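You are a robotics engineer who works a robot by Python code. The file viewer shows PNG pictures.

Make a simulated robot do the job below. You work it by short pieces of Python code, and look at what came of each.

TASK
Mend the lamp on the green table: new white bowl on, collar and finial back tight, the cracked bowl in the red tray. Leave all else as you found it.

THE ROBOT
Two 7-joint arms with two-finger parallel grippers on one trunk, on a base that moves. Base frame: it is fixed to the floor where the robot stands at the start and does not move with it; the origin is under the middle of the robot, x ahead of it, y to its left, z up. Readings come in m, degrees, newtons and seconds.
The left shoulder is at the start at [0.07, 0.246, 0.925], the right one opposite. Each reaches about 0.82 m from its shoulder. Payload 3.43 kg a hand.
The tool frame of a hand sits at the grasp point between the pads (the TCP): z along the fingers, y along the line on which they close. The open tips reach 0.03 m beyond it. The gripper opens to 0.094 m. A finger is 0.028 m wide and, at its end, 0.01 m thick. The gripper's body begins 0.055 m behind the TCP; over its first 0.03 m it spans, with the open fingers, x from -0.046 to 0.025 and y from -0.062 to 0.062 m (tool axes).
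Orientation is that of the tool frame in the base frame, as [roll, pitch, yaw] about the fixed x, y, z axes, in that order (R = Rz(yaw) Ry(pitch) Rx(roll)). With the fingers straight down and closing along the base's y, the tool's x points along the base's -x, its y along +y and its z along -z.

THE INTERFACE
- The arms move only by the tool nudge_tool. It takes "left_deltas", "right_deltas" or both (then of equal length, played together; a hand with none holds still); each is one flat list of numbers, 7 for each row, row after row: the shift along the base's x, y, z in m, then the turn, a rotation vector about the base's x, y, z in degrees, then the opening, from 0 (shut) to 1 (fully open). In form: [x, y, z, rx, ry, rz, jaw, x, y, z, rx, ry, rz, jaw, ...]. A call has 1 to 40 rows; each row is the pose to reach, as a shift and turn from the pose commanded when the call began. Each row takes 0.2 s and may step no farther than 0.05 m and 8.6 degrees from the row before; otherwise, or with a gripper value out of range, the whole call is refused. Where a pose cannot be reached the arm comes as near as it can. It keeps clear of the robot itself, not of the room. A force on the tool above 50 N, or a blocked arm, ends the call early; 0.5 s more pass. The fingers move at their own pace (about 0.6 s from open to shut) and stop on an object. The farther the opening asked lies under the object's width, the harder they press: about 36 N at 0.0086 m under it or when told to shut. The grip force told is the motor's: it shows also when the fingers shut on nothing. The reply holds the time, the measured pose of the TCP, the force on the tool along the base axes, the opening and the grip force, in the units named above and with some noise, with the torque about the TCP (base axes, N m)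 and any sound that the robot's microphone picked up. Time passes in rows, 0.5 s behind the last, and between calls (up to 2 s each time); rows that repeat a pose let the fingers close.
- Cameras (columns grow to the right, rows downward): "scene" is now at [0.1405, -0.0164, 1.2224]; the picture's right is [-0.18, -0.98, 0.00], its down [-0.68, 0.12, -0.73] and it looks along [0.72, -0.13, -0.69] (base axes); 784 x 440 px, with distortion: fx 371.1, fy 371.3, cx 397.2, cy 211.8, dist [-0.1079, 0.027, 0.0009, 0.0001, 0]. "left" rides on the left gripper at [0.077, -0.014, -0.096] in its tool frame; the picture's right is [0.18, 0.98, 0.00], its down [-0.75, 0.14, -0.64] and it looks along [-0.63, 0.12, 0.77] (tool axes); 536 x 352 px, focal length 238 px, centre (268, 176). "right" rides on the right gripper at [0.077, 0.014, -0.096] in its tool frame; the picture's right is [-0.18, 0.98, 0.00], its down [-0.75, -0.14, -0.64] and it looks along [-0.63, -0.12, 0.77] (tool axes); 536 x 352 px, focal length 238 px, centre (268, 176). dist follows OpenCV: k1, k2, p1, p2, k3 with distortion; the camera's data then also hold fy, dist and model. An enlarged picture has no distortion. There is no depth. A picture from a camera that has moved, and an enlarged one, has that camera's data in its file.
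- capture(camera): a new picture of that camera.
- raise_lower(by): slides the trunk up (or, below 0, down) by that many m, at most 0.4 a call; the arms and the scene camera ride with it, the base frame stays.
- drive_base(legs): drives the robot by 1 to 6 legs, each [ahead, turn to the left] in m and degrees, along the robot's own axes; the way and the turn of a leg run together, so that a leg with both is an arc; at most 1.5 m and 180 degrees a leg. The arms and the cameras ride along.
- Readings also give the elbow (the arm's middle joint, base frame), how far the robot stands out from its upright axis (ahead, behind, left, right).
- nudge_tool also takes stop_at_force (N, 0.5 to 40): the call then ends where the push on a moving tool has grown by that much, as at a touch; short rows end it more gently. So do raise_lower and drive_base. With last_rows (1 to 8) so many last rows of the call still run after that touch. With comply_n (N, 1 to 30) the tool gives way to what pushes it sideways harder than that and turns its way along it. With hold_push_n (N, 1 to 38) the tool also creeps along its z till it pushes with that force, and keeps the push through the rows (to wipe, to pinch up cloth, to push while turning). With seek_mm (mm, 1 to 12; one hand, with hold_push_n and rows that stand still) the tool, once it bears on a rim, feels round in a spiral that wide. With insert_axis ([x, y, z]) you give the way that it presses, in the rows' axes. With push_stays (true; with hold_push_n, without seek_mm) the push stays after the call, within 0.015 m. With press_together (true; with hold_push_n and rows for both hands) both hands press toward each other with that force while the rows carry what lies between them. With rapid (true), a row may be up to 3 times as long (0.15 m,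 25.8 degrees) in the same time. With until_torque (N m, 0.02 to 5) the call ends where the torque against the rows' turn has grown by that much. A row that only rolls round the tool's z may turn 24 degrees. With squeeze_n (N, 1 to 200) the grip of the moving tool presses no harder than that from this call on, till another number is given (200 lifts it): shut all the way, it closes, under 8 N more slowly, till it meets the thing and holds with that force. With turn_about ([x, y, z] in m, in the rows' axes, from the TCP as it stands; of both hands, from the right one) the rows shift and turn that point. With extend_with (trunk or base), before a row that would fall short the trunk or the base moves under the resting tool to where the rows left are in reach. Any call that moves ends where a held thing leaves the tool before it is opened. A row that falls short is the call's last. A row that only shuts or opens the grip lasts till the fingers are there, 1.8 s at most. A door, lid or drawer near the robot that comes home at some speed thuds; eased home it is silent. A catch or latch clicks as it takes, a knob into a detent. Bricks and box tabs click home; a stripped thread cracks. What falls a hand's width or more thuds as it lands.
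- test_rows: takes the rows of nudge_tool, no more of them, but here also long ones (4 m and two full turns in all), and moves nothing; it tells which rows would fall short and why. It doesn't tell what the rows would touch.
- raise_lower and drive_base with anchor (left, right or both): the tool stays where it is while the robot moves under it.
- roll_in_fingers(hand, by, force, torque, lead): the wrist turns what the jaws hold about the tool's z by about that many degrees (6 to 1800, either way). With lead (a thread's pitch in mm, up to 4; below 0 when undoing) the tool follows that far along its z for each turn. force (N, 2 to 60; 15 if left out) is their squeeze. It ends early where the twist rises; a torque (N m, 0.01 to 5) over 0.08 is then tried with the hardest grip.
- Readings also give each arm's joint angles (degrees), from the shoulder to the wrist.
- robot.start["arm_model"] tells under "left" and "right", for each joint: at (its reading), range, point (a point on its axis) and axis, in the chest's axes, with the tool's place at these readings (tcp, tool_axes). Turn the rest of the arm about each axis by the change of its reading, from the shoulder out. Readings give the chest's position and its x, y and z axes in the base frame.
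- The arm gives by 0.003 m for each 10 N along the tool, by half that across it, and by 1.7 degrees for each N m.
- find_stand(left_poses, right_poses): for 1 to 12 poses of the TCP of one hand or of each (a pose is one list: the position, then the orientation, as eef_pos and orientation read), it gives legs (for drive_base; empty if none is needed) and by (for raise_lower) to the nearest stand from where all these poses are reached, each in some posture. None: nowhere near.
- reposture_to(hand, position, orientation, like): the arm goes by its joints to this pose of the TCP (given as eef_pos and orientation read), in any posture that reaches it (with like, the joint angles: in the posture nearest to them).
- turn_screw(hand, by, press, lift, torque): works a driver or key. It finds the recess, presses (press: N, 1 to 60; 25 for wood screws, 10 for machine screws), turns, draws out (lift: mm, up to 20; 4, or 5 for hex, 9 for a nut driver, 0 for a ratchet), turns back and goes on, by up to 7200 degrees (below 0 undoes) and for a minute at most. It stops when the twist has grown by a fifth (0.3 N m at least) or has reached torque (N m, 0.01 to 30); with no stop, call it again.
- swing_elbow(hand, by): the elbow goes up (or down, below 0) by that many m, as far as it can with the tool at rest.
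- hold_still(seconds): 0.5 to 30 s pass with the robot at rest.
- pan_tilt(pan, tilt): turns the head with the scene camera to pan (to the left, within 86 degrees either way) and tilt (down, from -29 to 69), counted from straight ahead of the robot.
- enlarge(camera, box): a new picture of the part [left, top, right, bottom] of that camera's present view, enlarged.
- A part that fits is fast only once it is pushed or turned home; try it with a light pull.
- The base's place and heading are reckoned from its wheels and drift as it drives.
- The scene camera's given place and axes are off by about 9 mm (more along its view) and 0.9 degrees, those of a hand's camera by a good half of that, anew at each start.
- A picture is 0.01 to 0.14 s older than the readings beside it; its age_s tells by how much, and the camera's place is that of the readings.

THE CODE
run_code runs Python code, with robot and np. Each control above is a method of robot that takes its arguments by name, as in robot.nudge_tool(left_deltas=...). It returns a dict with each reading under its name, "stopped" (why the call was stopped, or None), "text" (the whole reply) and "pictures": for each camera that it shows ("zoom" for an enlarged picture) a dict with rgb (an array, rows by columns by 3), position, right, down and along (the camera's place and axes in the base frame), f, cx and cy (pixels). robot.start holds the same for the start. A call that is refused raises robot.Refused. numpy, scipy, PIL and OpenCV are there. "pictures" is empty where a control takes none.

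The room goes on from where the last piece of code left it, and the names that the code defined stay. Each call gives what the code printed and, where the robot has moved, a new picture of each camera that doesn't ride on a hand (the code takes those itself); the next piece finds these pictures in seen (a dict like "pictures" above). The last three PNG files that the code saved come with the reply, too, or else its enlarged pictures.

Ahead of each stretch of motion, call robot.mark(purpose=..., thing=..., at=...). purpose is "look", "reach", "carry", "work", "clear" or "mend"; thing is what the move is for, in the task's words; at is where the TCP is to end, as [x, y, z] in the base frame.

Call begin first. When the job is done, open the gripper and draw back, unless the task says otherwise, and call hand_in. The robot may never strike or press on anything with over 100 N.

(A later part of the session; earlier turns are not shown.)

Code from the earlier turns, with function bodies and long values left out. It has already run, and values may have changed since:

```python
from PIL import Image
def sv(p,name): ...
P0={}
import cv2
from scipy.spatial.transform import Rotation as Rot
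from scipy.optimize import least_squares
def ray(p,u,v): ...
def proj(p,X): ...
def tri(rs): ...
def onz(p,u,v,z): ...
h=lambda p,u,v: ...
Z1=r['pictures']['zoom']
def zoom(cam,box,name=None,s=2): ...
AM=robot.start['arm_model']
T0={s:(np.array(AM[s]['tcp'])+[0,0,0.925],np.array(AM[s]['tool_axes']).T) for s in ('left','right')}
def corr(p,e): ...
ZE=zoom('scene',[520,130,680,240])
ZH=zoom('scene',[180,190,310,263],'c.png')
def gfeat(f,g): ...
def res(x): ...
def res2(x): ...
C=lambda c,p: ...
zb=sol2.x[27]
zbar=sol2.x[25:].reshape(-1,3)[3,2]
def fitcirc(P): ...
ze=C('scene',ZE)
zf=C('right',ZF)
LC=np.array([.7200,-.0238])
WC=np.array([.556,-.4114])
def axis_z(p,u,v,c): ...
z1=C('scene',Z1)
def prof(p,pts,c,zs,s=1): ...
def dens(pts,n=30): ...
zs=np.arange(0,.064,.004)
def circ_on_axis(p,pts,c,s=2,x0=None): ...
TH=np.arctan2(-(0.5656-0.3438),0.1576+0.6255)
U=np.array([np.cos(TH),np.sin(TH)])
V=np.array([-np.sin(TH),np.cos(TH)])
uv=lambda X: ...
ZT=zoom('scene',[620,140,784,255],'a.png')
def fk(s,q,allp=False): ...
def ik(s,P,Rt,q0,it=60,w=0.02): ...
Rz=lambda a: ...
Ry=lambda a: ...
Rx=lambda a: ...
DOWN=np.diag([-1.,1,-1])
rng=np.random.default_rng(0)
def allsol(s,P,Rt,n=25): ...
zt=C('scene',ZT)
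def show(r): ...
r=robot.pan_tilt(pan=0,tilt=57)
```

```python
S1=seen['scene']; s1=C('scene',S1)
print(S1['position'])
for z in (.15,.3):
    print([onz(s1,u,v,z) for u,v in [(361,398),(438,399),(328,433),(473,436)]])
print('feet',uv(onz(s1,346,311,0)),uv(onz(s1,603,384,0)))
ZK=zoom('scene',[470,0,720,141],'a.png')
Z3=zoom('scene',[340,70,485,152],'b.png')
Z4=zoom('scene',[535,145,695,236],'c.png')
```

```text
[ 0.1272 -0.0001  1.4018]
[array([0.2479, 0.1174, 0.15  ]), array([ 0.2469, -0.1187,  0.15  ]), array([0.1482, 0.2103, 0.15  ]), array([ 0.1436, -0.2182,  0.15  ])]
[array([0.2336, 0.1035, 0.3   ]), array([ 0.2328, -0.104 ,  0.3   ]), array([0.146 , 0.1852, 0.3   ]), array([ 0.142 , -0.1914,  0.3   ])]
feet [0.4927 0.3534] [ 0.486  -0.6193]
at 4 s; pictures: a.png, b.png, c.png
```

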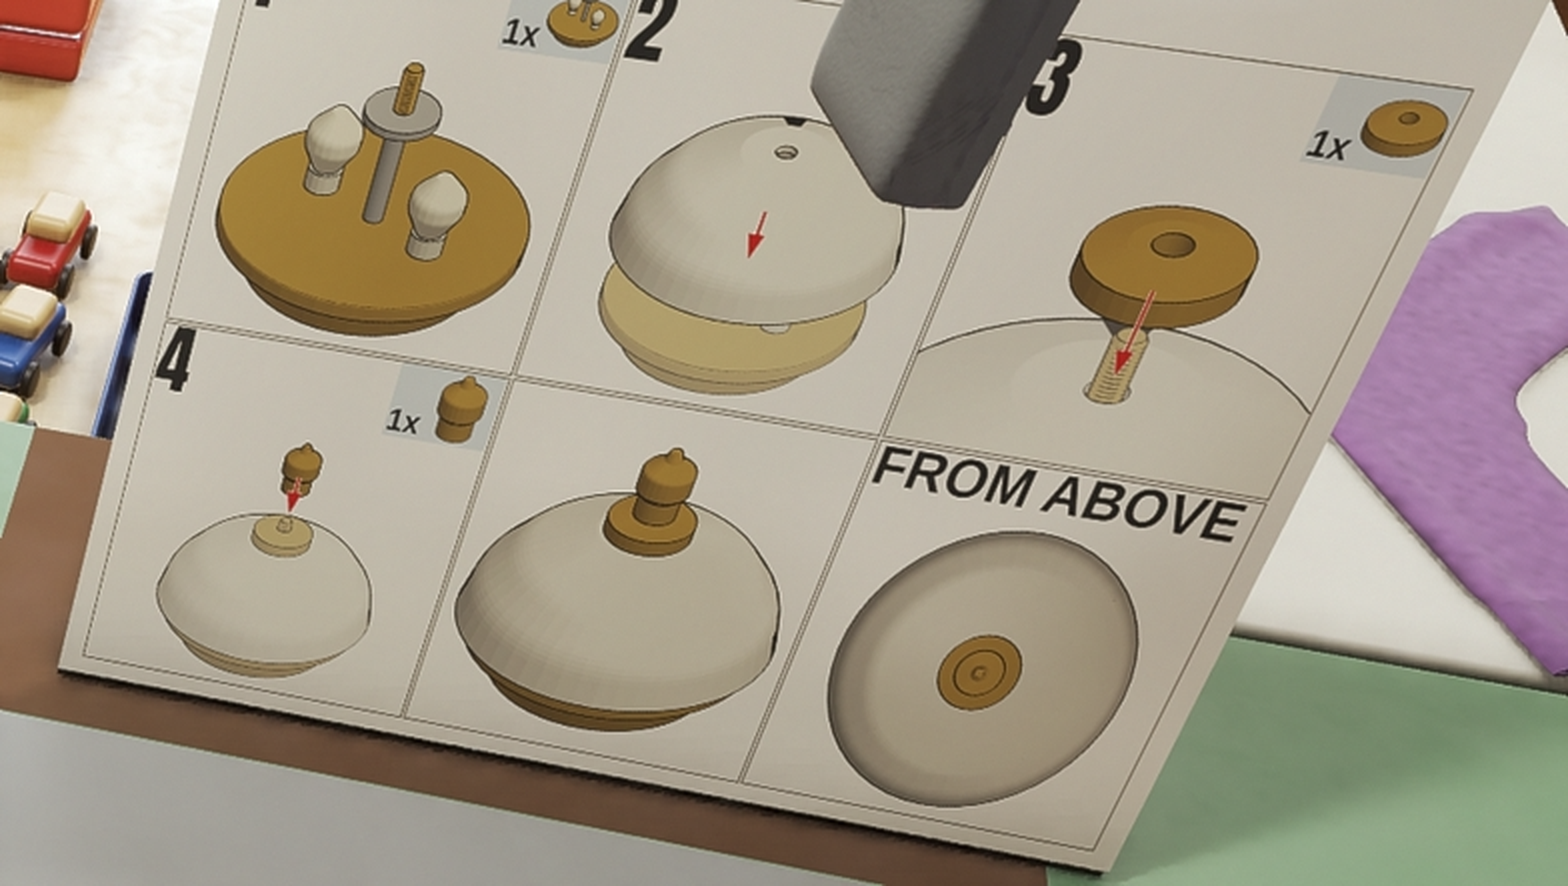

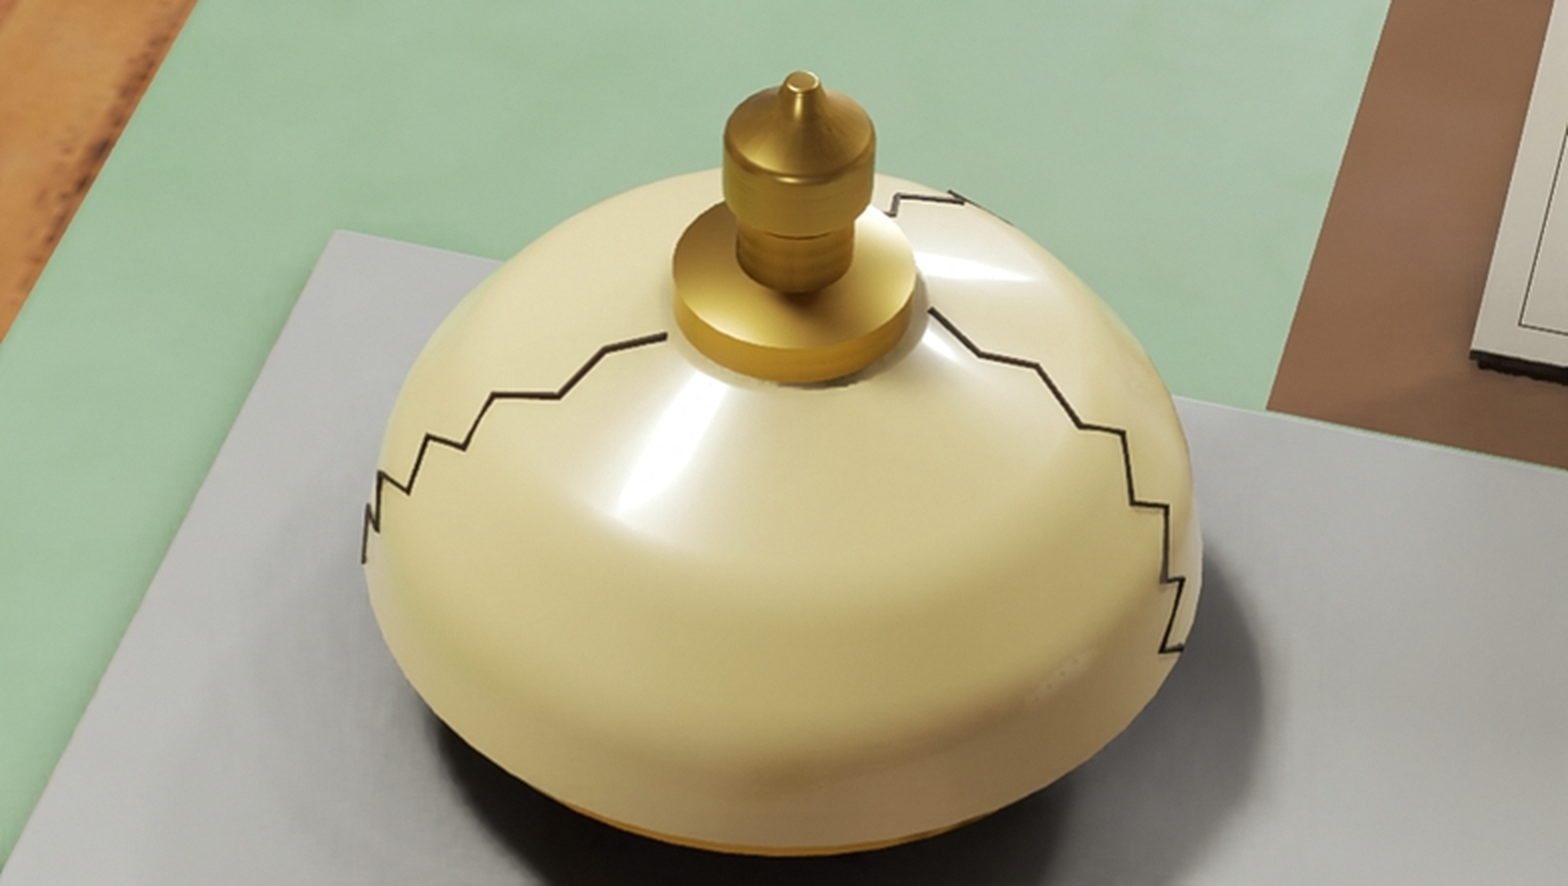

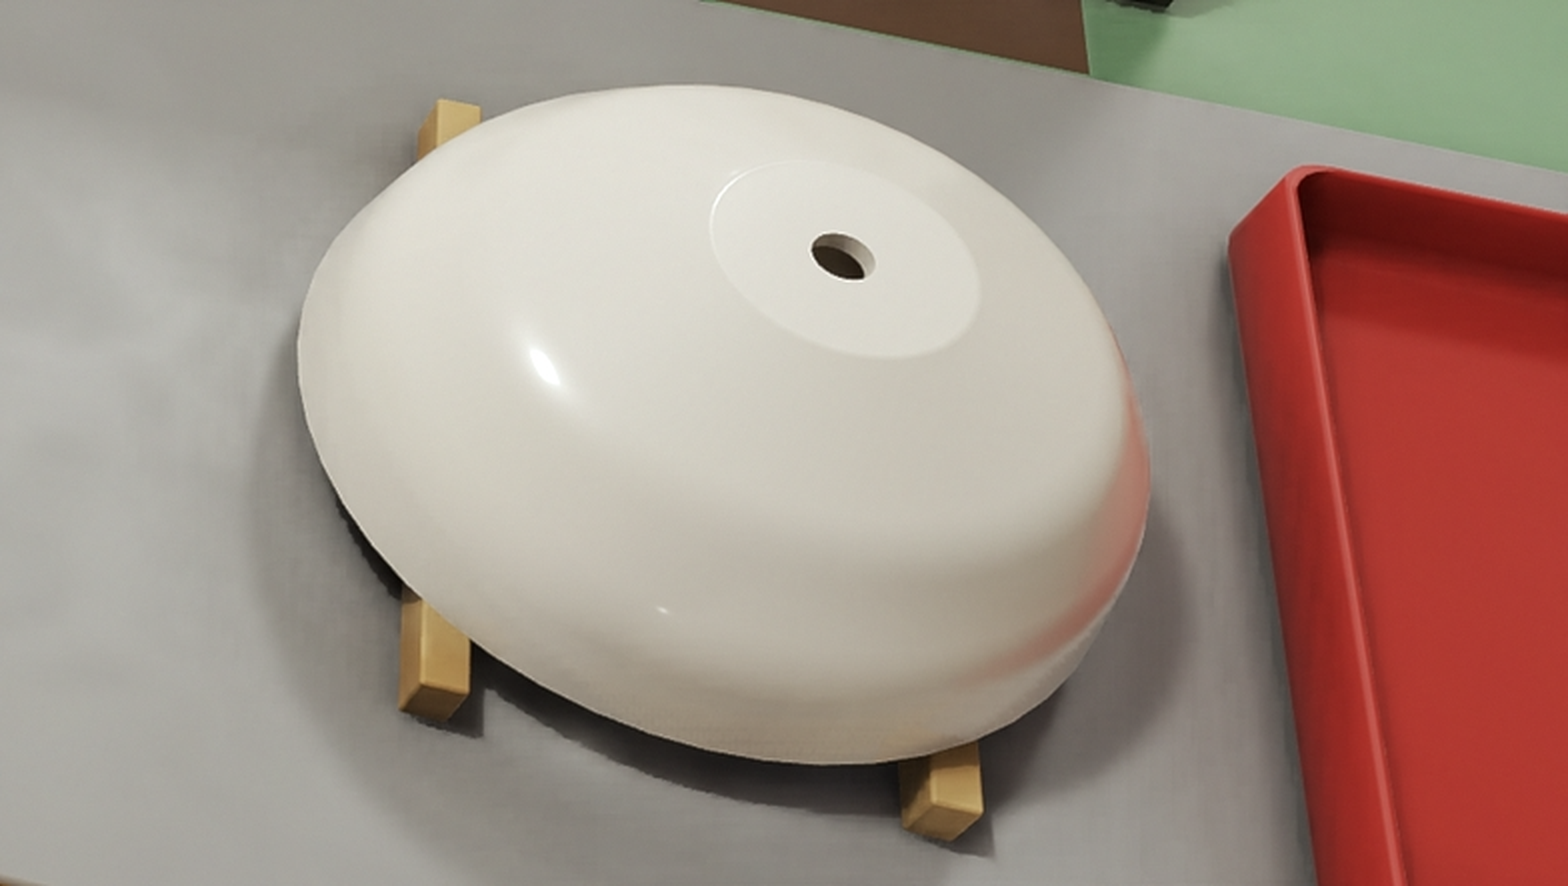

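```python
z3=C('scene',Z3); z4=C('scene',Z4)
print('fin top',tri([h(z1,769,120),h(z3,802,81)]),'hole',tri([ray(ze,378,122),h(z4,843,256)]),'bar',tri([ray(ze,239,381),h(z4,425,715)]))
print('hole r',fitcirc([onz(z4,u/2,v/2,.8793) for u,v in [(811,249),(835,232),(875,262),(853,280)]]))
A=[(986,432),(1056,479),(1135,494),(1200,556),(1257,569),(1281,650),(1327,660),(1337,746),(1362,754),(1349,843),(1377,847)]
B=[(931,310),(978,355),(1036,366),(1081,426),(1123,433),(1131,502),(1166,507),(1164,578),(1183,580),(1162,650),(1184,649)]
ft=tri([h(z1,769,120),h(z3,802,81)])[0]
for a,b in zip(A,B):
    X,e=tri([h(z1,*a),h(z3,*b)]); print(round(np.linalg.norm(X[:2]-ft[:2]),4),round(X[2],4),e)
TRAY=np.array([.649,-.476]); LUV=uv(LC); WUV=uv(WC)
def wrist_d(st,hd,p,s):
    sg=1 if s=='left' else -1
    sh=np.array(st)+Rz(hd)[:2,:2]@[.07,sg*.246]
    return np.linalg.norm(p-sh)
for st in [(.15,-.05),(.15,-.1),(.15,-.14),(.14,-.14),(.15,-.18)]:
    o=[]
    for nm,c,phis in (('lamp',LUV,[0,10,20,30]),('white',WUV,[0]),('tray',TRAY,[0])):
        best=min((max(wrist_d(st,hd,c+Rz(ph)[:2,:2]@[0,.11],'left'),wrist_d(st,hd,c-Rz(ph)[:2,:2]@[0,.11],'right')),hd,ph) for hd in range(-45,46) for ph in phis)
        o.append((nm,round(best[0],3),best[1:]))
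    o.append([(hd,round(wrist_d(st,hd,LUV,'left'),3),round(wrist_d(st,hd,LUV-[0,.11],'right'),3)) for hd in (10,15,20,25)])
    print(st,o)
```

```text
fin top (array([ 0.7202, -0.0237,  0.946 ]), array([0., 0.])) hole (array([ 0.5547, -0.4101,  0.8804]), array([0.0002, 0.0002])) bar (array([ 0.4888, -0.3387,  0.8092]), array([0.0001, 0.0001]))
hole r (array([ 0.5555, -0.4112,  0.0062]), np.float64(7.302269168619167e-05))
0.0265 0.8982 [0.0001 0.0001]
0.0369 0.8937 [0.0003 0.0003]
0.0475 0.8883 [0.0003 0.0003]
0.0583 0.8841 [0.0001 0.0001]
0.0656 0.8785 [0.0001 0.0001]
0.0705 0.8712 [0.0002 0.0002]
0.0762 0.8663 [0.0002 0.0002]
0.0799 0.8584 [0.0001 0.0001]
0.0824 0.8538 [0. 0.]
0.0831 0.8452 [0.0001 0.0001]
0.0856 0.8406 [0. 0.]
(0.15, -0.05) [('lamp', np.float64(0.541), (21, 20)), ('white', np.float64(0.487), (-13, 0)), ('tray', np.float64(0.609), (-25, 0)), [(10, np.float64(0.524), np.float64(0.556)), (15, np.float64(0.546), np.float64(0.534)), (20, np.float64(0.568), np.float64(0.512)), (25, np.float64(0.59), np.float64(0.49))]]
(0.15, -0.1) [('lamp', np.float64(0.561), (28, 30)), ('white', np.float64(0.471), (-10, 0)), ('tray', np.float64(0.579), (-23, 0)), [(10, np.float64(0.523), np.float64(0.588)), (15, np.float64(0.546), np.float64(0.567)), (20, np.float64(0.568), np.float64(0.545)), (25, np.float64(0.59), np.float64(0.523))]]
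(0.15, -0.14) [('lamp', np.float64(0.579), (30, 30)), ('white', np.float64(0.459), (-7, 0)), ('tray', np.float64(0.556), (-21, 0)), [(10, np.float64(0.526), np.float64(0.616)), (15, np.float64(0.548), np.float64(0.595)), (20, np.float64(0.571), np.float64(0.573)), (25, np.float64(0.593), np.float64(0.551))]]
(0.14, -0.14) [('lamp', np.float64(0.589), (30, 30)), ('white', np.float64(0.469), (-7, 0)), ('tray', np.float64(0.563), (-20, 0)), [(10, np.float64(0.536), np.float64(0.623)), (15, np.float64(0.558), np.float64(0.602)), (20, np.float64(0.581), np.float64(0.58)), (25, np.float64(0.603), np.float64(0.558))]]
(0.15, -0.18) [('lamp', np.float64(0.601), (32, 30)), ('white', np.float64(0.454), (-4, 0)), ('tray', np.float64(0.535), (-18, 0)), [(10, np.float64(0.532), np.float64(0.645)), (15, np.float64(0.554), np.float64(0.624)), (20, np.float64(0.576), np.float64(0.602)), (25, np.float64(0.598), np.float64(0.58))]]
at 4 s; pictures: none, as the robot has not moved
```

```python
xy=lambda u,v: u*U+v*V
ST=xy(.148,-.105); d=ST-np.array([.0,.0]); a=np.degrees(np.arctan2(d[1],d[0])); HL=np.degrees(TH)+18
print(ST,a,np.linalg.norm(d),HL)
robot.mark(purpose='reach',thing='lamp',at=[float(ST[0]+.33),float(ST[1]+.15),1.29])
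r=robot.drive_base(legs=[[0,float(a)],[float(np.linalg.norm(d)),0],[0,float(HL-a)]]); show(r); last=r
```

```text
[ 0.1138 -0.1414] -51.16804417075991 0.18146349495146397 2.1861115726281124
time_s: 10.6
left_eef_pos: [0.4361, 0.0152, 1.2913]
left_orientation: [180.0, 0.0, -176.7]
left_contact_force: [-0.9, 1.2, -0.4]
left_wrist_torque: [0.01, 0.01, -0.02]
left_gripper_width: 0.094
left_finger_force: 0.0
left_joint angles: [157.6, 38.6, 73.4, 98.7, 91.4, 140.7, -172.3]
left_elbow: [0.262, 0.27, 1.3473]
right_eef_pos: [0.5012, -0.3204, 1.2925]
right_orientation: [179.9, 0.1, -176.6]
right_contact_force: [-0.3, -0.6, -0.3]
right_wrist_torque: [0.0, 0.0, -0.02]
right_gripper_width: 0.094
right_finger_force: 0.0
right_joint angles: [169.7, 36.6, 49.8, 93.9, 17.7, -134.6, 92.8]
right_elbow: [0.2705, -0.5347, 1.3651]
trunk travel left (down, up): [-0.705, 0.135]
robot x, y, heading: [0.1192, -0.1426, 3.4]
stands out: [0.427, 0.272, 0.478, 0.481]
chest position: [0.1141, -0.1435, 1.1249]
chest axes: [[0.9984, 0.0567, -0.0001], [-0.0567, 0.9984, 0.0004], [0.0001, -0.0004, 1.0]]
head pan, tilt: [0.0, 56.9]
at 11 s; pictures: scene
```

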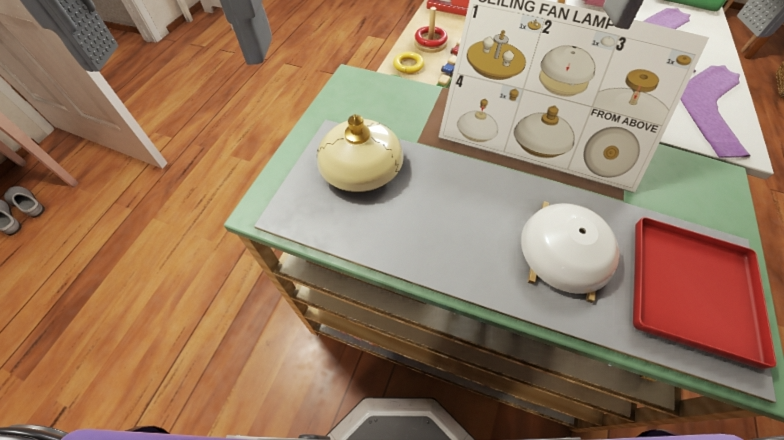

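```python
S2=seen['scene']; s2=C('scene',S2)
def zat(cam,X,w=130,name=None,s=2):
    p=C(cam,robot.capture(camera=cam)['pictures'][cam]); u,v=proj(p,X)[0]
    Wd,H=(784,440) if cam=='scene' else (536,352); hh=w*H/Wd
    l=np.clip(u-w/2,0,Wd-w); t=np.clip(v-hh/2,0,H-hh)
    return C(cam,zoom(cam,[l,t,l+w,t+hh],name,s))
def circ(c,r,n=72,R=np.eye(3)):
    a=np.linspace(0,2*np.pi,n,endpoint=False); return np.array(c)+r*np.stack([np.cos(a),np.sin(a),0*a],1)@R.T
def over(p,sets,name,s=2):
    im=np.array(Image.fromarray(p['rgb']).resize((p['rgb'].shape[1]*s,p['rgb'].shape[0]*s),Image.LANCZOS))
    cols=[(255,0,0),(0,80,255),(0,200,0),(255,0,255),(0,220,220)]
    for i,X in enumerate(sets):
        for u,v in proj(p,X)*s:
            if abs(u)<1e4 and abs(v)<1e4: cv2.circle(im,(int(round(u)),int(round(v))),1,cols[i%5],-1)
    Image.fromarray(im).save(name)
Z5=zat('scene',[*LC,.89],150)
lampsets=lambda c:[circ([*c,.946],.0028,16),circ([*c,.9356],.0138),circ([*c,.9055],.023),circ([*c,.8395],.085,200)]
over(Z5,lampsets(LC),'a.png')
Z6=zat('scene',[*WC,.85],170); over(Z6,[circ([*WC,.8793],.0062,24),circ([*WC,.8197],.085,200)],'b.png')
def pose(r,s): return np.array(r[s+'_eef_pos']),Rot.from_euler('xyz',r[s+'_orientation'],degrees=True).as_matrix()
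def row(p0,R0,p,R,j): return [*map(float,p-p0),*map(float,Rot.from_matrix(R@R0.T).as_rotvec(degrees=True)),float(j)]
pl,Rl=pose(last,'left')
for yaw in (0,45,70,90):
    print(yaw,robot.test_rows(left_deltas=row(pl,Rl,np.r_[LC,1.02],Rz(yaw)@DOWN,.5)+row(pl,Rl,np.r_[LC,.93],Rz(yaw)@DOWN,.5))['text'])
def chest(r): return np.array(r['chest position']),np.array(r['chest axes']).T
def simpath(s,poses,q,ch):
    out=[]
    for P,R in poses:
        q,e=ik(s,ch[1].T@(P-ch[0]),ch[1].T@R,q,it=20); out.append((q,e))
    return out
def lerp(a,b,t): return a[0]+(b[0]-a[0])*t,Rot.from_rotvec(Rot.from_matrix(b[1]@a[1].T).as_rotvec()*t).as_matrix()@a[1]
for yaw in (0,45,90):
    o=simpath('left',[lerp((pl,Rl),(np.r_[LC,.945],Rz(yaw)@DOWN),t) for t in np.linspace(0,1,15)],last['left_joint angles'],chest(last)); print(yaw,np.round(o[-1][0]),max(e for q,e in o))
```

```text
0 left hand would fall short: row 1 (row 1: joint 7 at its end (1 is at the shoulder); short by 0.013 m and 1.0 degrees; another posture of the arm reaches the last pose; with extend_with the robot looks for a place from which the rows are in reach)
45 every row is in reach
70 every row is in reach
90 every row is in reach
0 [ 106.   13.   63.   62.   87.   93. -169.] 0.002289811904114315
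45 [ 105.   14.   65.   62.   85.   94. -124.] 0.002289811904114315
90 [104.  14.  66.  62.  83.  95. -79.] 0.002289811904114315
at 11 s; pictures: scene, a.png, b.png
```

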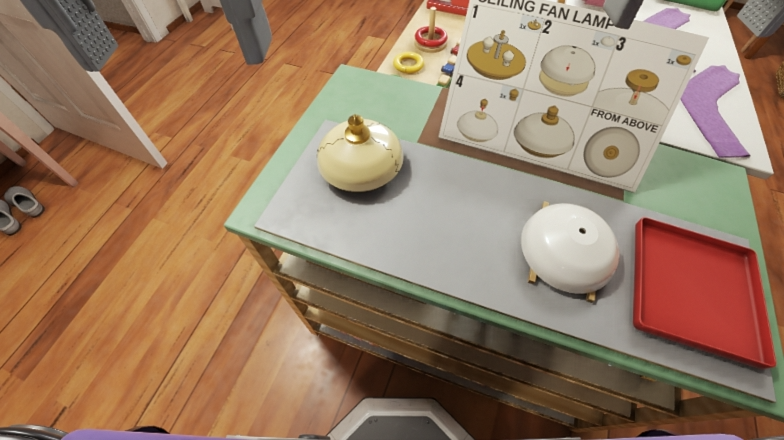

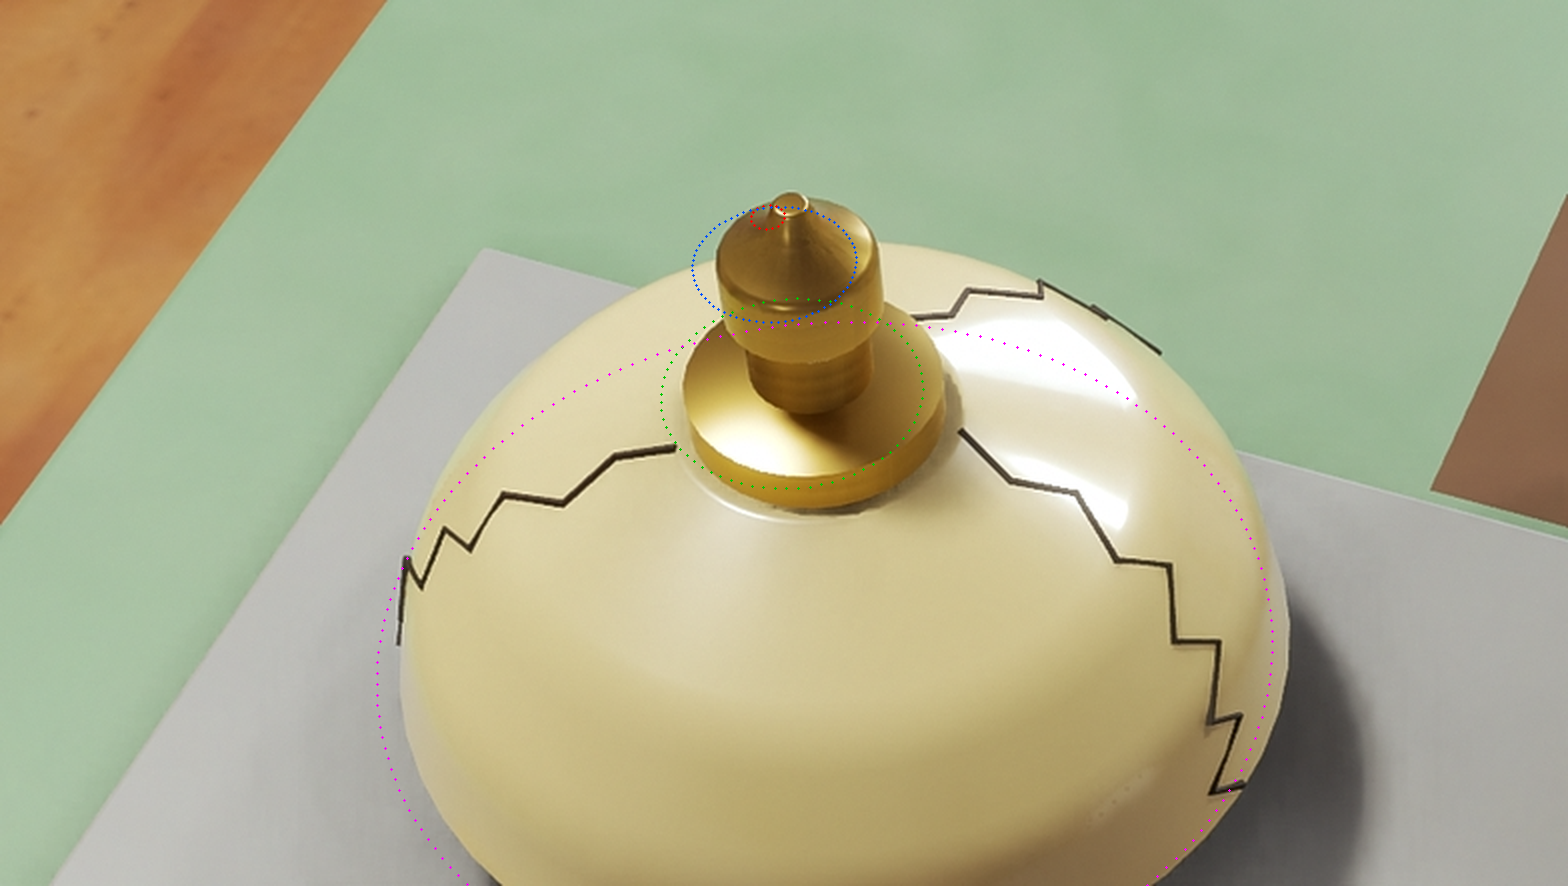

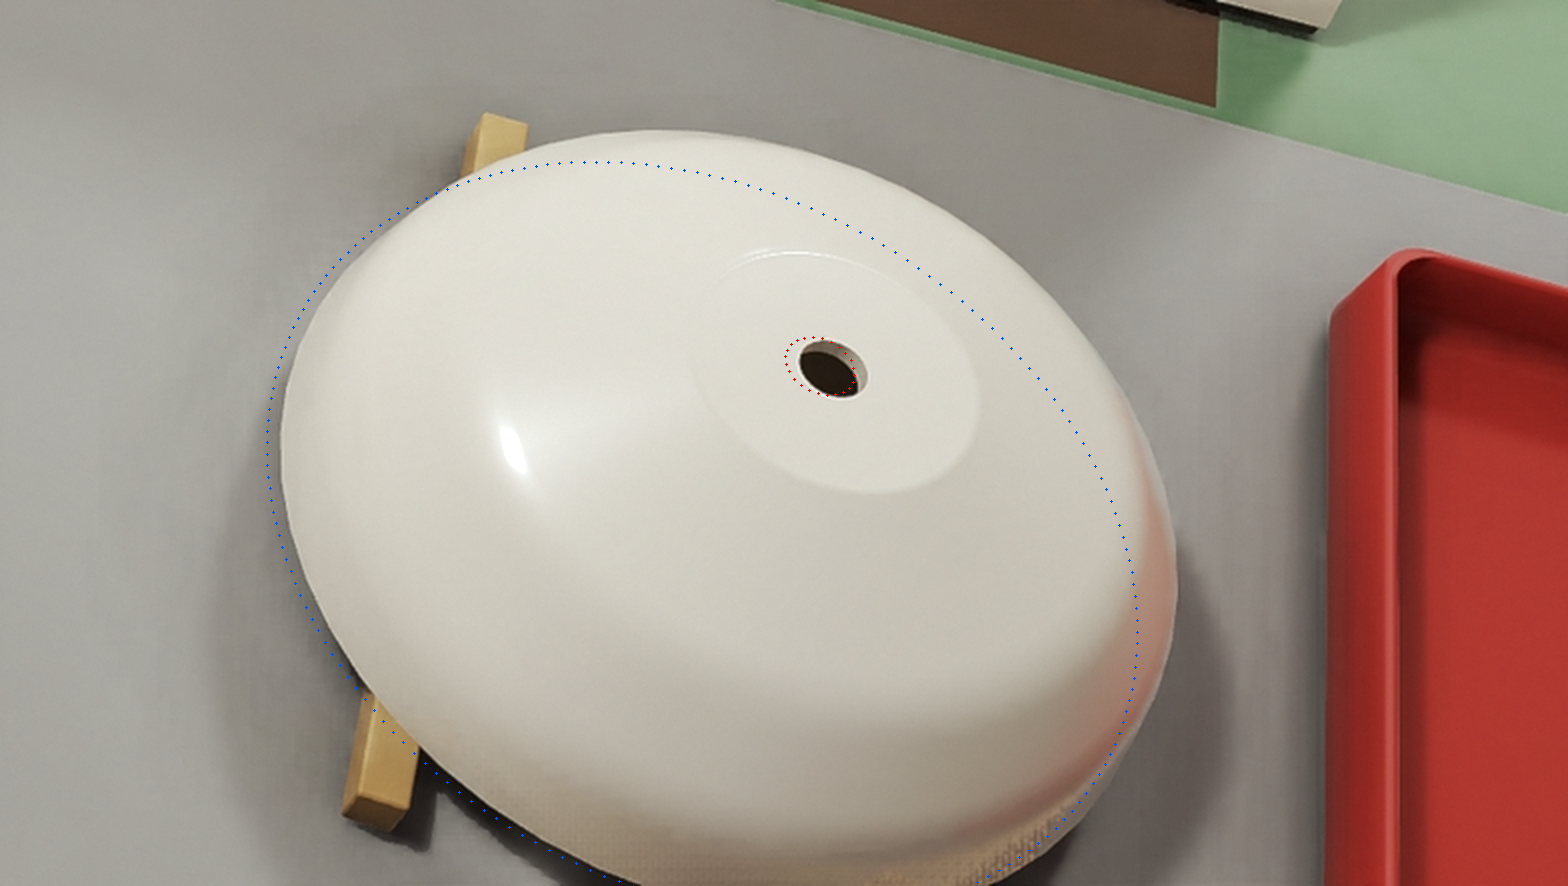

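```python
LC0=LC.copy(); WC0=WC.copy()
LC=onz(Z5,790/2,205/2,.946)[:2]; WC=onz(Z6,833/2,369/2,.8795)[:2]; print(LC,WC)
CMD={s:pose(last,s) for s in('left','right')}; JAW={'left':1.,'right':1.}
for s in CMD: CMD[s]=(CMD[s][0],Rz(3.3)@DOWN)
def plan(start,wps,rnd=.03,n=None,vmax=.04,amax=7.):
    # dense path through waypoints, corners rounded, eased in time
    P=[start]+list(wps); seg=[]
    cost=[max(np.linalg.norm(b[0]-a[0])/vmax,np.degrees(Rot.from_matrix(b[1]@a[1].T).magnitude())/amax,1e-6) for a,b in zip(P,P[1:])]
    cs=np.r_[0,np.cumsum(cost)]; T=cs[-1]
    def at(c):
        c=np.clip(c,0,T); i=min(np.searchsorted(cs,c,'right')-1,len(cost)-1); return lerp(P[i],P[i+1],(c-cs[i])/cost[i])
    if n is None: n=int(np.ceil(T*1.25))+1
    t=np.arange(1,n+1)/n; k=.2
    s=np.where(t<k,t*t/(2*k),np.where(t>1-k,1-k-(1-t)**2/(2*k),t-k/2))/(1-k)
    out=[]
    for c in s*T:
        w=min(rnd/vmax,c,T-c); pp=np.mean([at(c+w*x)[0] for x in np.linspace(-1,1,9)],0); out.append((pp,at(c)[1]))
    return out
def mkrows(s,poses,jaws):
    if np.isscalar(jaws): jaws=[jaws]*len(poses)
    return sum([row(*CMD[s],p,R,j) for (p,R),j in zip(poses,jaws)],[])
def brief(r,hands=('left','right')):
    print('t',r.get('time_s'),'stopped:',r['stopped'])
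    std=('time_s','left_','right_','trunk','robot x','stands','chest','head')
    for l in r['text'].split('\n'):
        if not l.startswith(std): print('  *',l)
    for s in hands:
        print(' ',s,r[s+'_eef_pos'],r[s+'_orientation'],'F',r[s+'_contact_force'],'T',r[s+'_wrist_torque'],'w',r[s+'_gripper_width'],r[s+'_finger_force'],'q',r[s+'_joint angles'],'meas-cmd mm',np.round(1000*(np.array(r[s+'_eef_pos'])-CMD[s][0]),1))
    print('  chest',r['chest position'],r['robot x, y, heading'])
def run(left=None,right=None,jl=None,jr=None,**kw):
    global last
    a={}; J={}
    for s,ps,j in (('left',left,jl),('right',right,jr)):
        if ps is not None:
            j=JAW[s] if j is None else j; a[s+'_deltas']=mkrows(s,ps,j); J[s]=(ps[-1],j if np.isscalar(j) else j[-1])
    r=robot.nudge_tool(**a,**kw); last=r
    for s in J:
        CMD[s],JAW[s]=J[s]
        if r['stopped'] or 'hold_push_n' in kw: CMD[s]=(np.array(r[s+'_eef_pos']),CMD[s][1])
    brief(r,tuple(J)); return r
RF=Rz(92)@DOWN
robot.mark(purpose='reach',thing='finial',at=[float(LC[0]),float(LC[1]),0.949])
ps=plan(CMD['left'],[(np.r_[LC,1.03],RF),(np.r_[LC,.985],RF)]); print(len(ps))
r=run(left=ps,jl=np.linspace(1,.5,len(ps)))
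H1=zat('left',[*LC,.92],180); over(H1,lampsets(LC),'a.png',3)
```

```text
[ 0.7231 -0.0271] [ 0.5553 -0.4136]
19
t 14.9 stopped: None
  * left joints allow a turn about the tool's z of: [90.0, -250.0]
  left [0.7233, -0.0278, 0.9859] [179.9, 0.0, -88.0] F [-0.2, 0.6, 0.4] T [0.0, -0.02, -0.01] w 0.0469 0.0 q [108.6, 12.9, 65.7, 60.5, 85.2, 99.4, -79.8] meas-cmd mm [ 0.2 -0.7  0.9]
  chest [0.1141, -0.1431, 1.1249] [0.1192, -0.1426, 3.3]
at 15 s; pictures: scene, a.png
```

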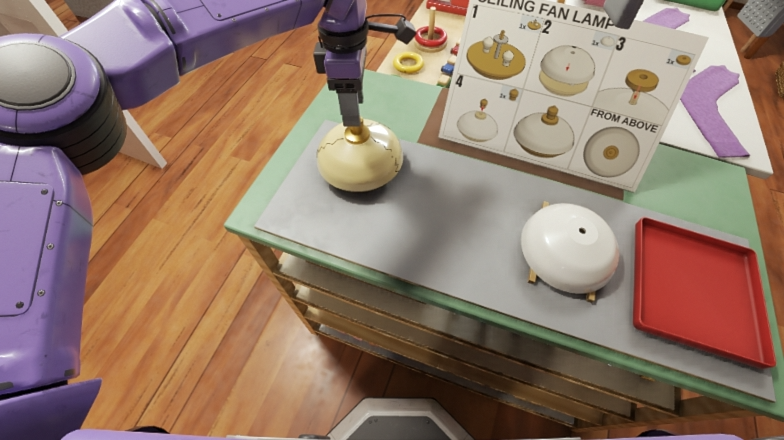

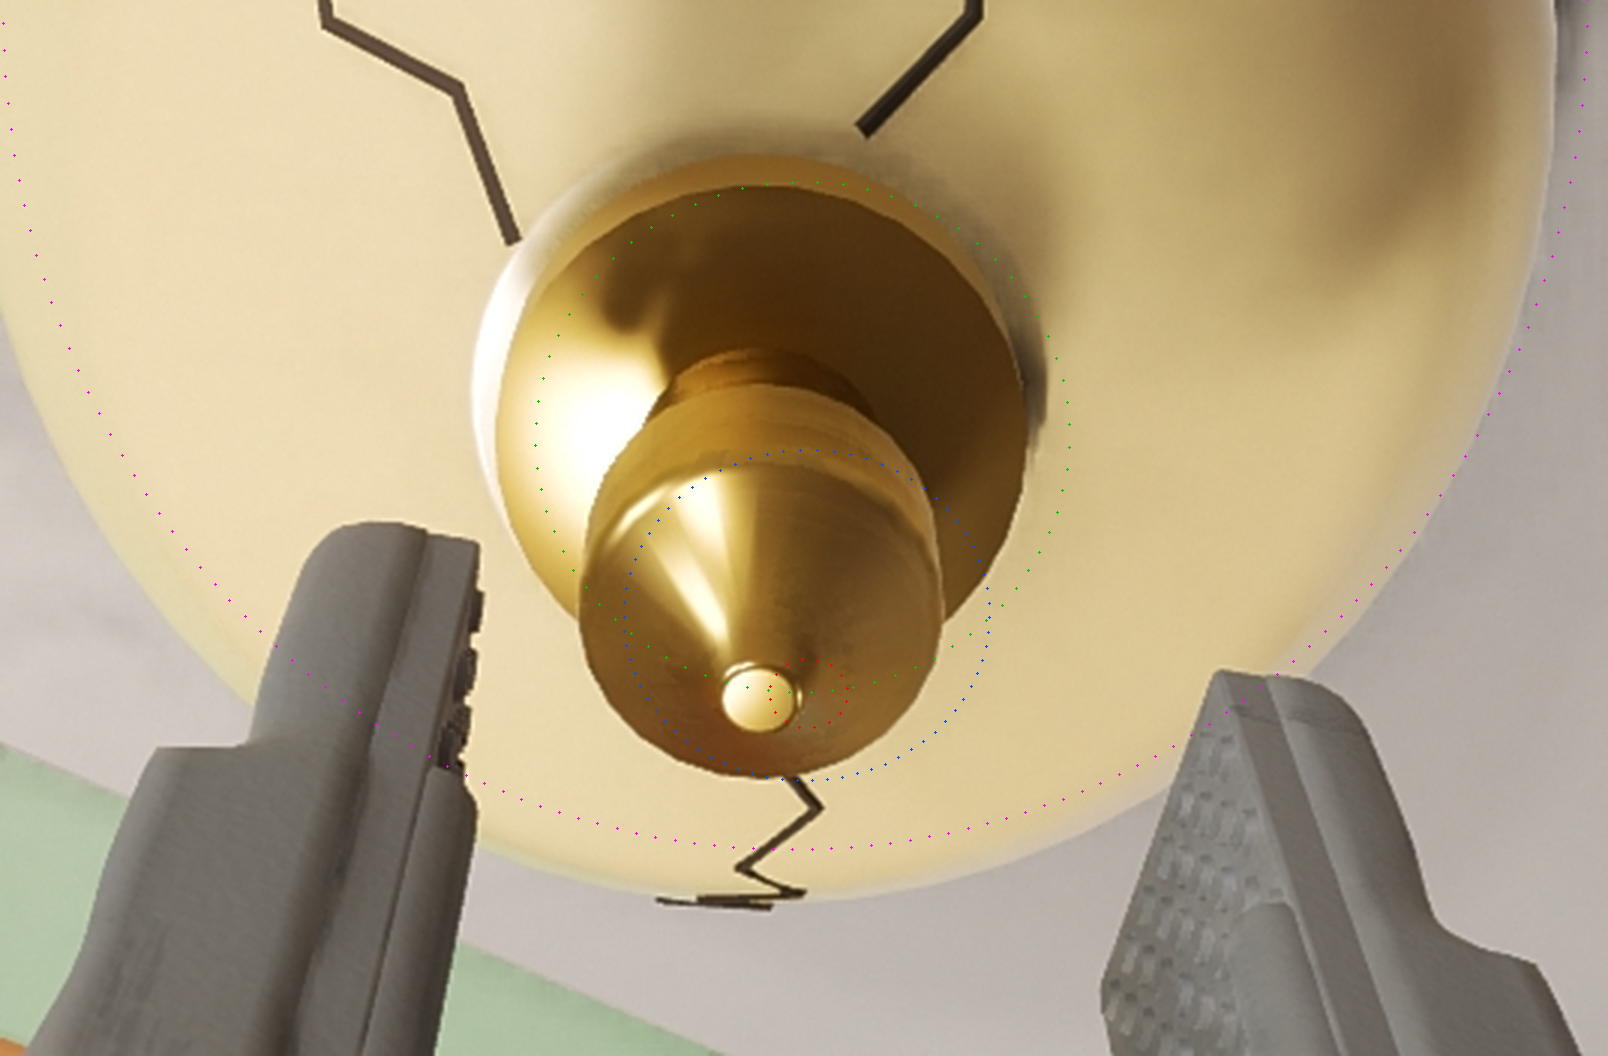

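```python
X,e=tri([ray(H1,761/3,698/3),h(Z5,790,205)]); print(X,e,onz(H1,761/3,698/3,.946))
# tool pose implied by a hand picture
MOUNT={}
for s in('left','right'):
    p=C(s,P0[s]); M=np.stack([p['right'],p['down'],p['along']],1); MOUNT[s]=(T0[s][1].T@(p['position']-T0[s][0]),T0[s][1].T@M)
def toolof(s,p):
    M=np.stack([p['right'],p['down'],p['along']],1); R=M@MOUNT[s][1].T; return p['position']-R@MOUNT[s][0],R
tp=toolof('left',H1); print(tp[0],Rot.from_matrix(tp[1]).as_euler('xyz',degrees=True))
def tips(T,w): return np.array([T[0]+T[1]@[sx*.0135,sy*(w/2+.001),.03] for sy in(-1,1) for sx in (1,-1)])
print(proj(H1,tips(tp,.047))*3)
for z in (.9055,.903,.901): print(z,fitcirc([onz(H1,u/3,v/3,z) for u,v in [(496,440),(520,320),(590,238),(680,195),(770,186),(870,204),(960,262),(1015,355),(1028,440),(1005,545),(950,620),(570,610),(520,540)]]))
Z7=zat('scene',[*LC,.96],130)
over(Z7,[tips(pose(last,'left'),.047),tips(CMD['left'],.047)],'a.png')
print(proj(Z7,tips(pose(last,'left'),.047))*2)
Z8=zat('scene',[LC[0],LC[1]-.03,1.05],220,'b.png')
```

```text
[ 0.7259 -0.0258  0.9439] [0.0008 0.0008] [ 0.7263 -0.0261  0.946 ]
[ 0.7224 -0.0258  0.9856] [-179.9912    0.0273  -88.0944]
[[ 478.1433  542.6029]
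 [ 441.4752  887.3325]
 [1218.0286  670.103 ]
 [1102.9558  987.7114]]
0.9055 (array([ 0.7264, -0.0264,  0.023 ]), np.float64(0.0003489331558159392))
0.903 (array([ 0.7262, -0.0253,  0.0233]), np.float64(0.0003539219743905267))
0.901 (array([ 0.726 , -0.0245,  0.0236]), np.float64(0.00035791302926284005))
[[906.4535 370.0845]
 [725.5124 366.6615]
 [879.1434 602.7557]
 [690.4165 599.0016]]
at 15 s; pictures: a.png, b.png
```

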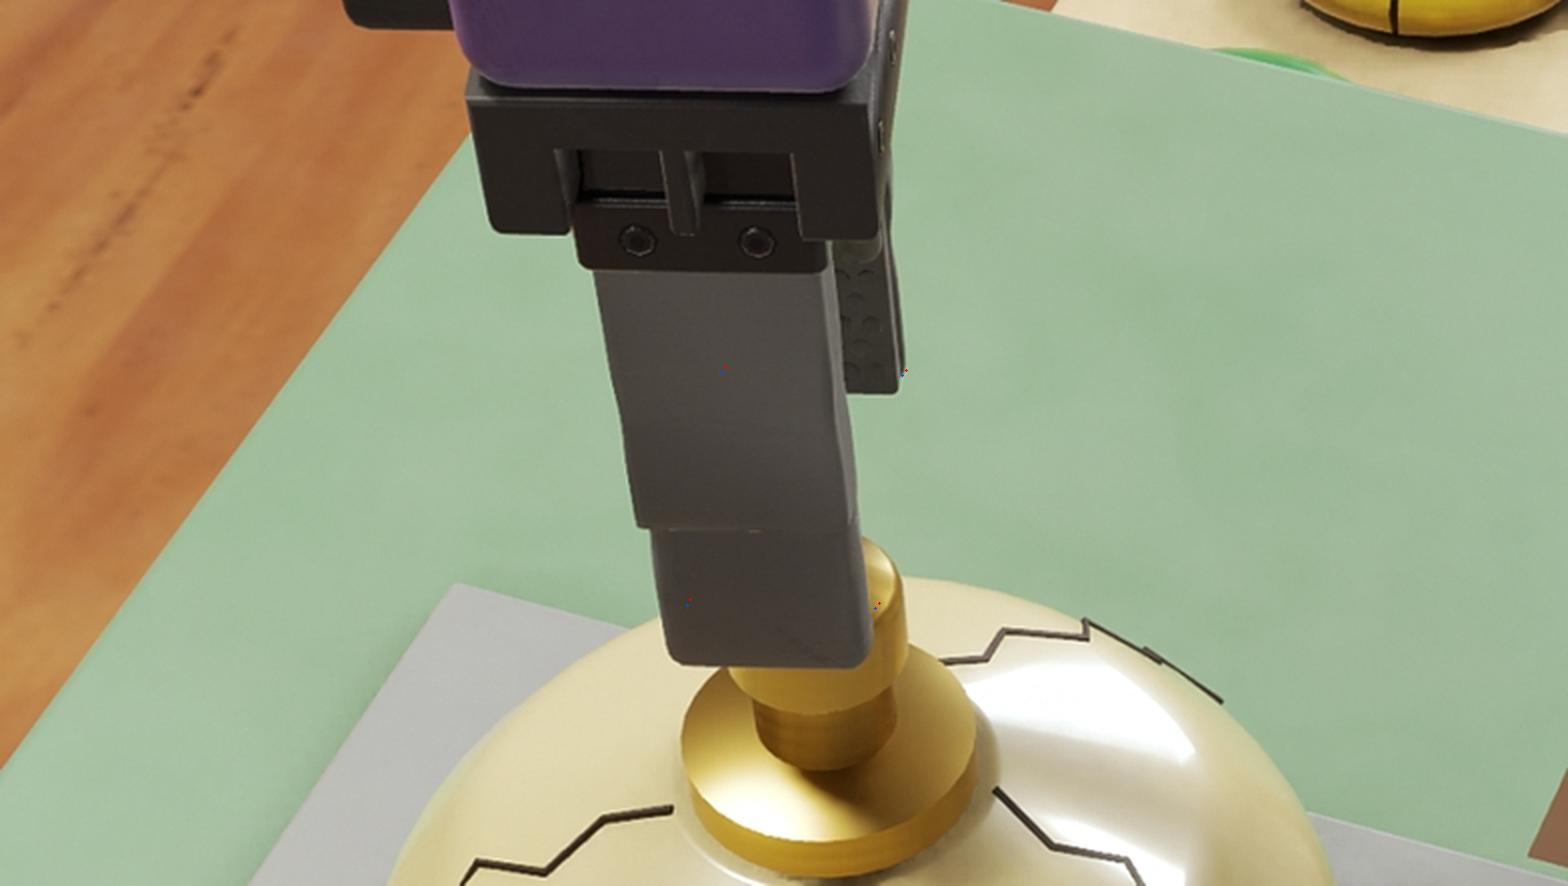

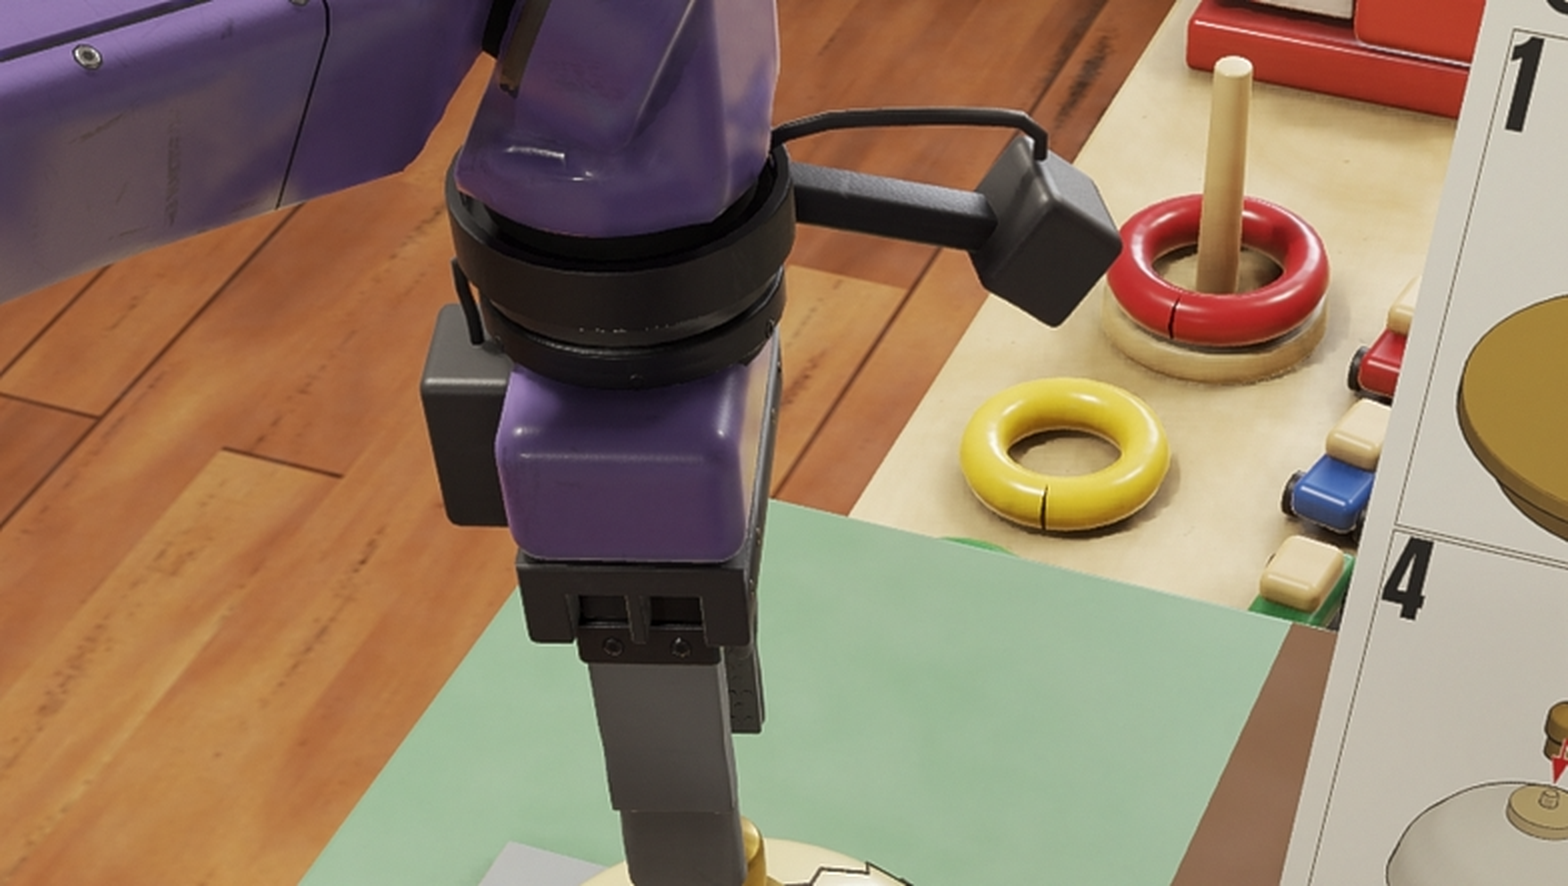

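```python
LC=CMD['left'][0][:2]+[.0039,-.0004]
ps=plan(CMD['left'],[(np.r_[LC,.949],RF)],n=4)
r=run(left=ps,jl=np.linspace(.5,.39,len(ps)))
def tcam(s,p):
    q=dict(p); q['position']=MOUNT[s][0]; q['right'],q['down'],q['along']=MOUNT[s][1].T; return q
def wcam(s,p,T=None):
    T=T or CMD[s]; q=dict(p); q['position']=T[0]+T[1]@MOUNT[s][0]; q['right'],q['down'],q['along']=(T[1]@MOUNT[s][1]).T; return q
H2=wcam('left',zat('left',[*LC,.925],180)); over(H2,lampsets(LC),'a.png',3)
Z9=zat('scene',[*LC,.89],150,'b.png')
```

```text
t 16.1 stopped: None
  * left joints allow a turn about the tool's z of: [90.0, -250.0]
  left [0.726, -0.0261, 0.9482] [179.8, 0.1, -88.0] F [0.0, -0.2, 0.3] T [0.02, -0.01, 0.02] w 0.0371 0.1 q [104.7, 12.3, 65.4, 59.4, 84.7, 95.8, -78.4] meas-cmd mm [-1.   1.4 -0.8]
  chest [0.1142, -0.1431, 1.1249] [0.1192, -0.1426, 3.3]
at 16 s; pictures: scene, a.png, b.png
```

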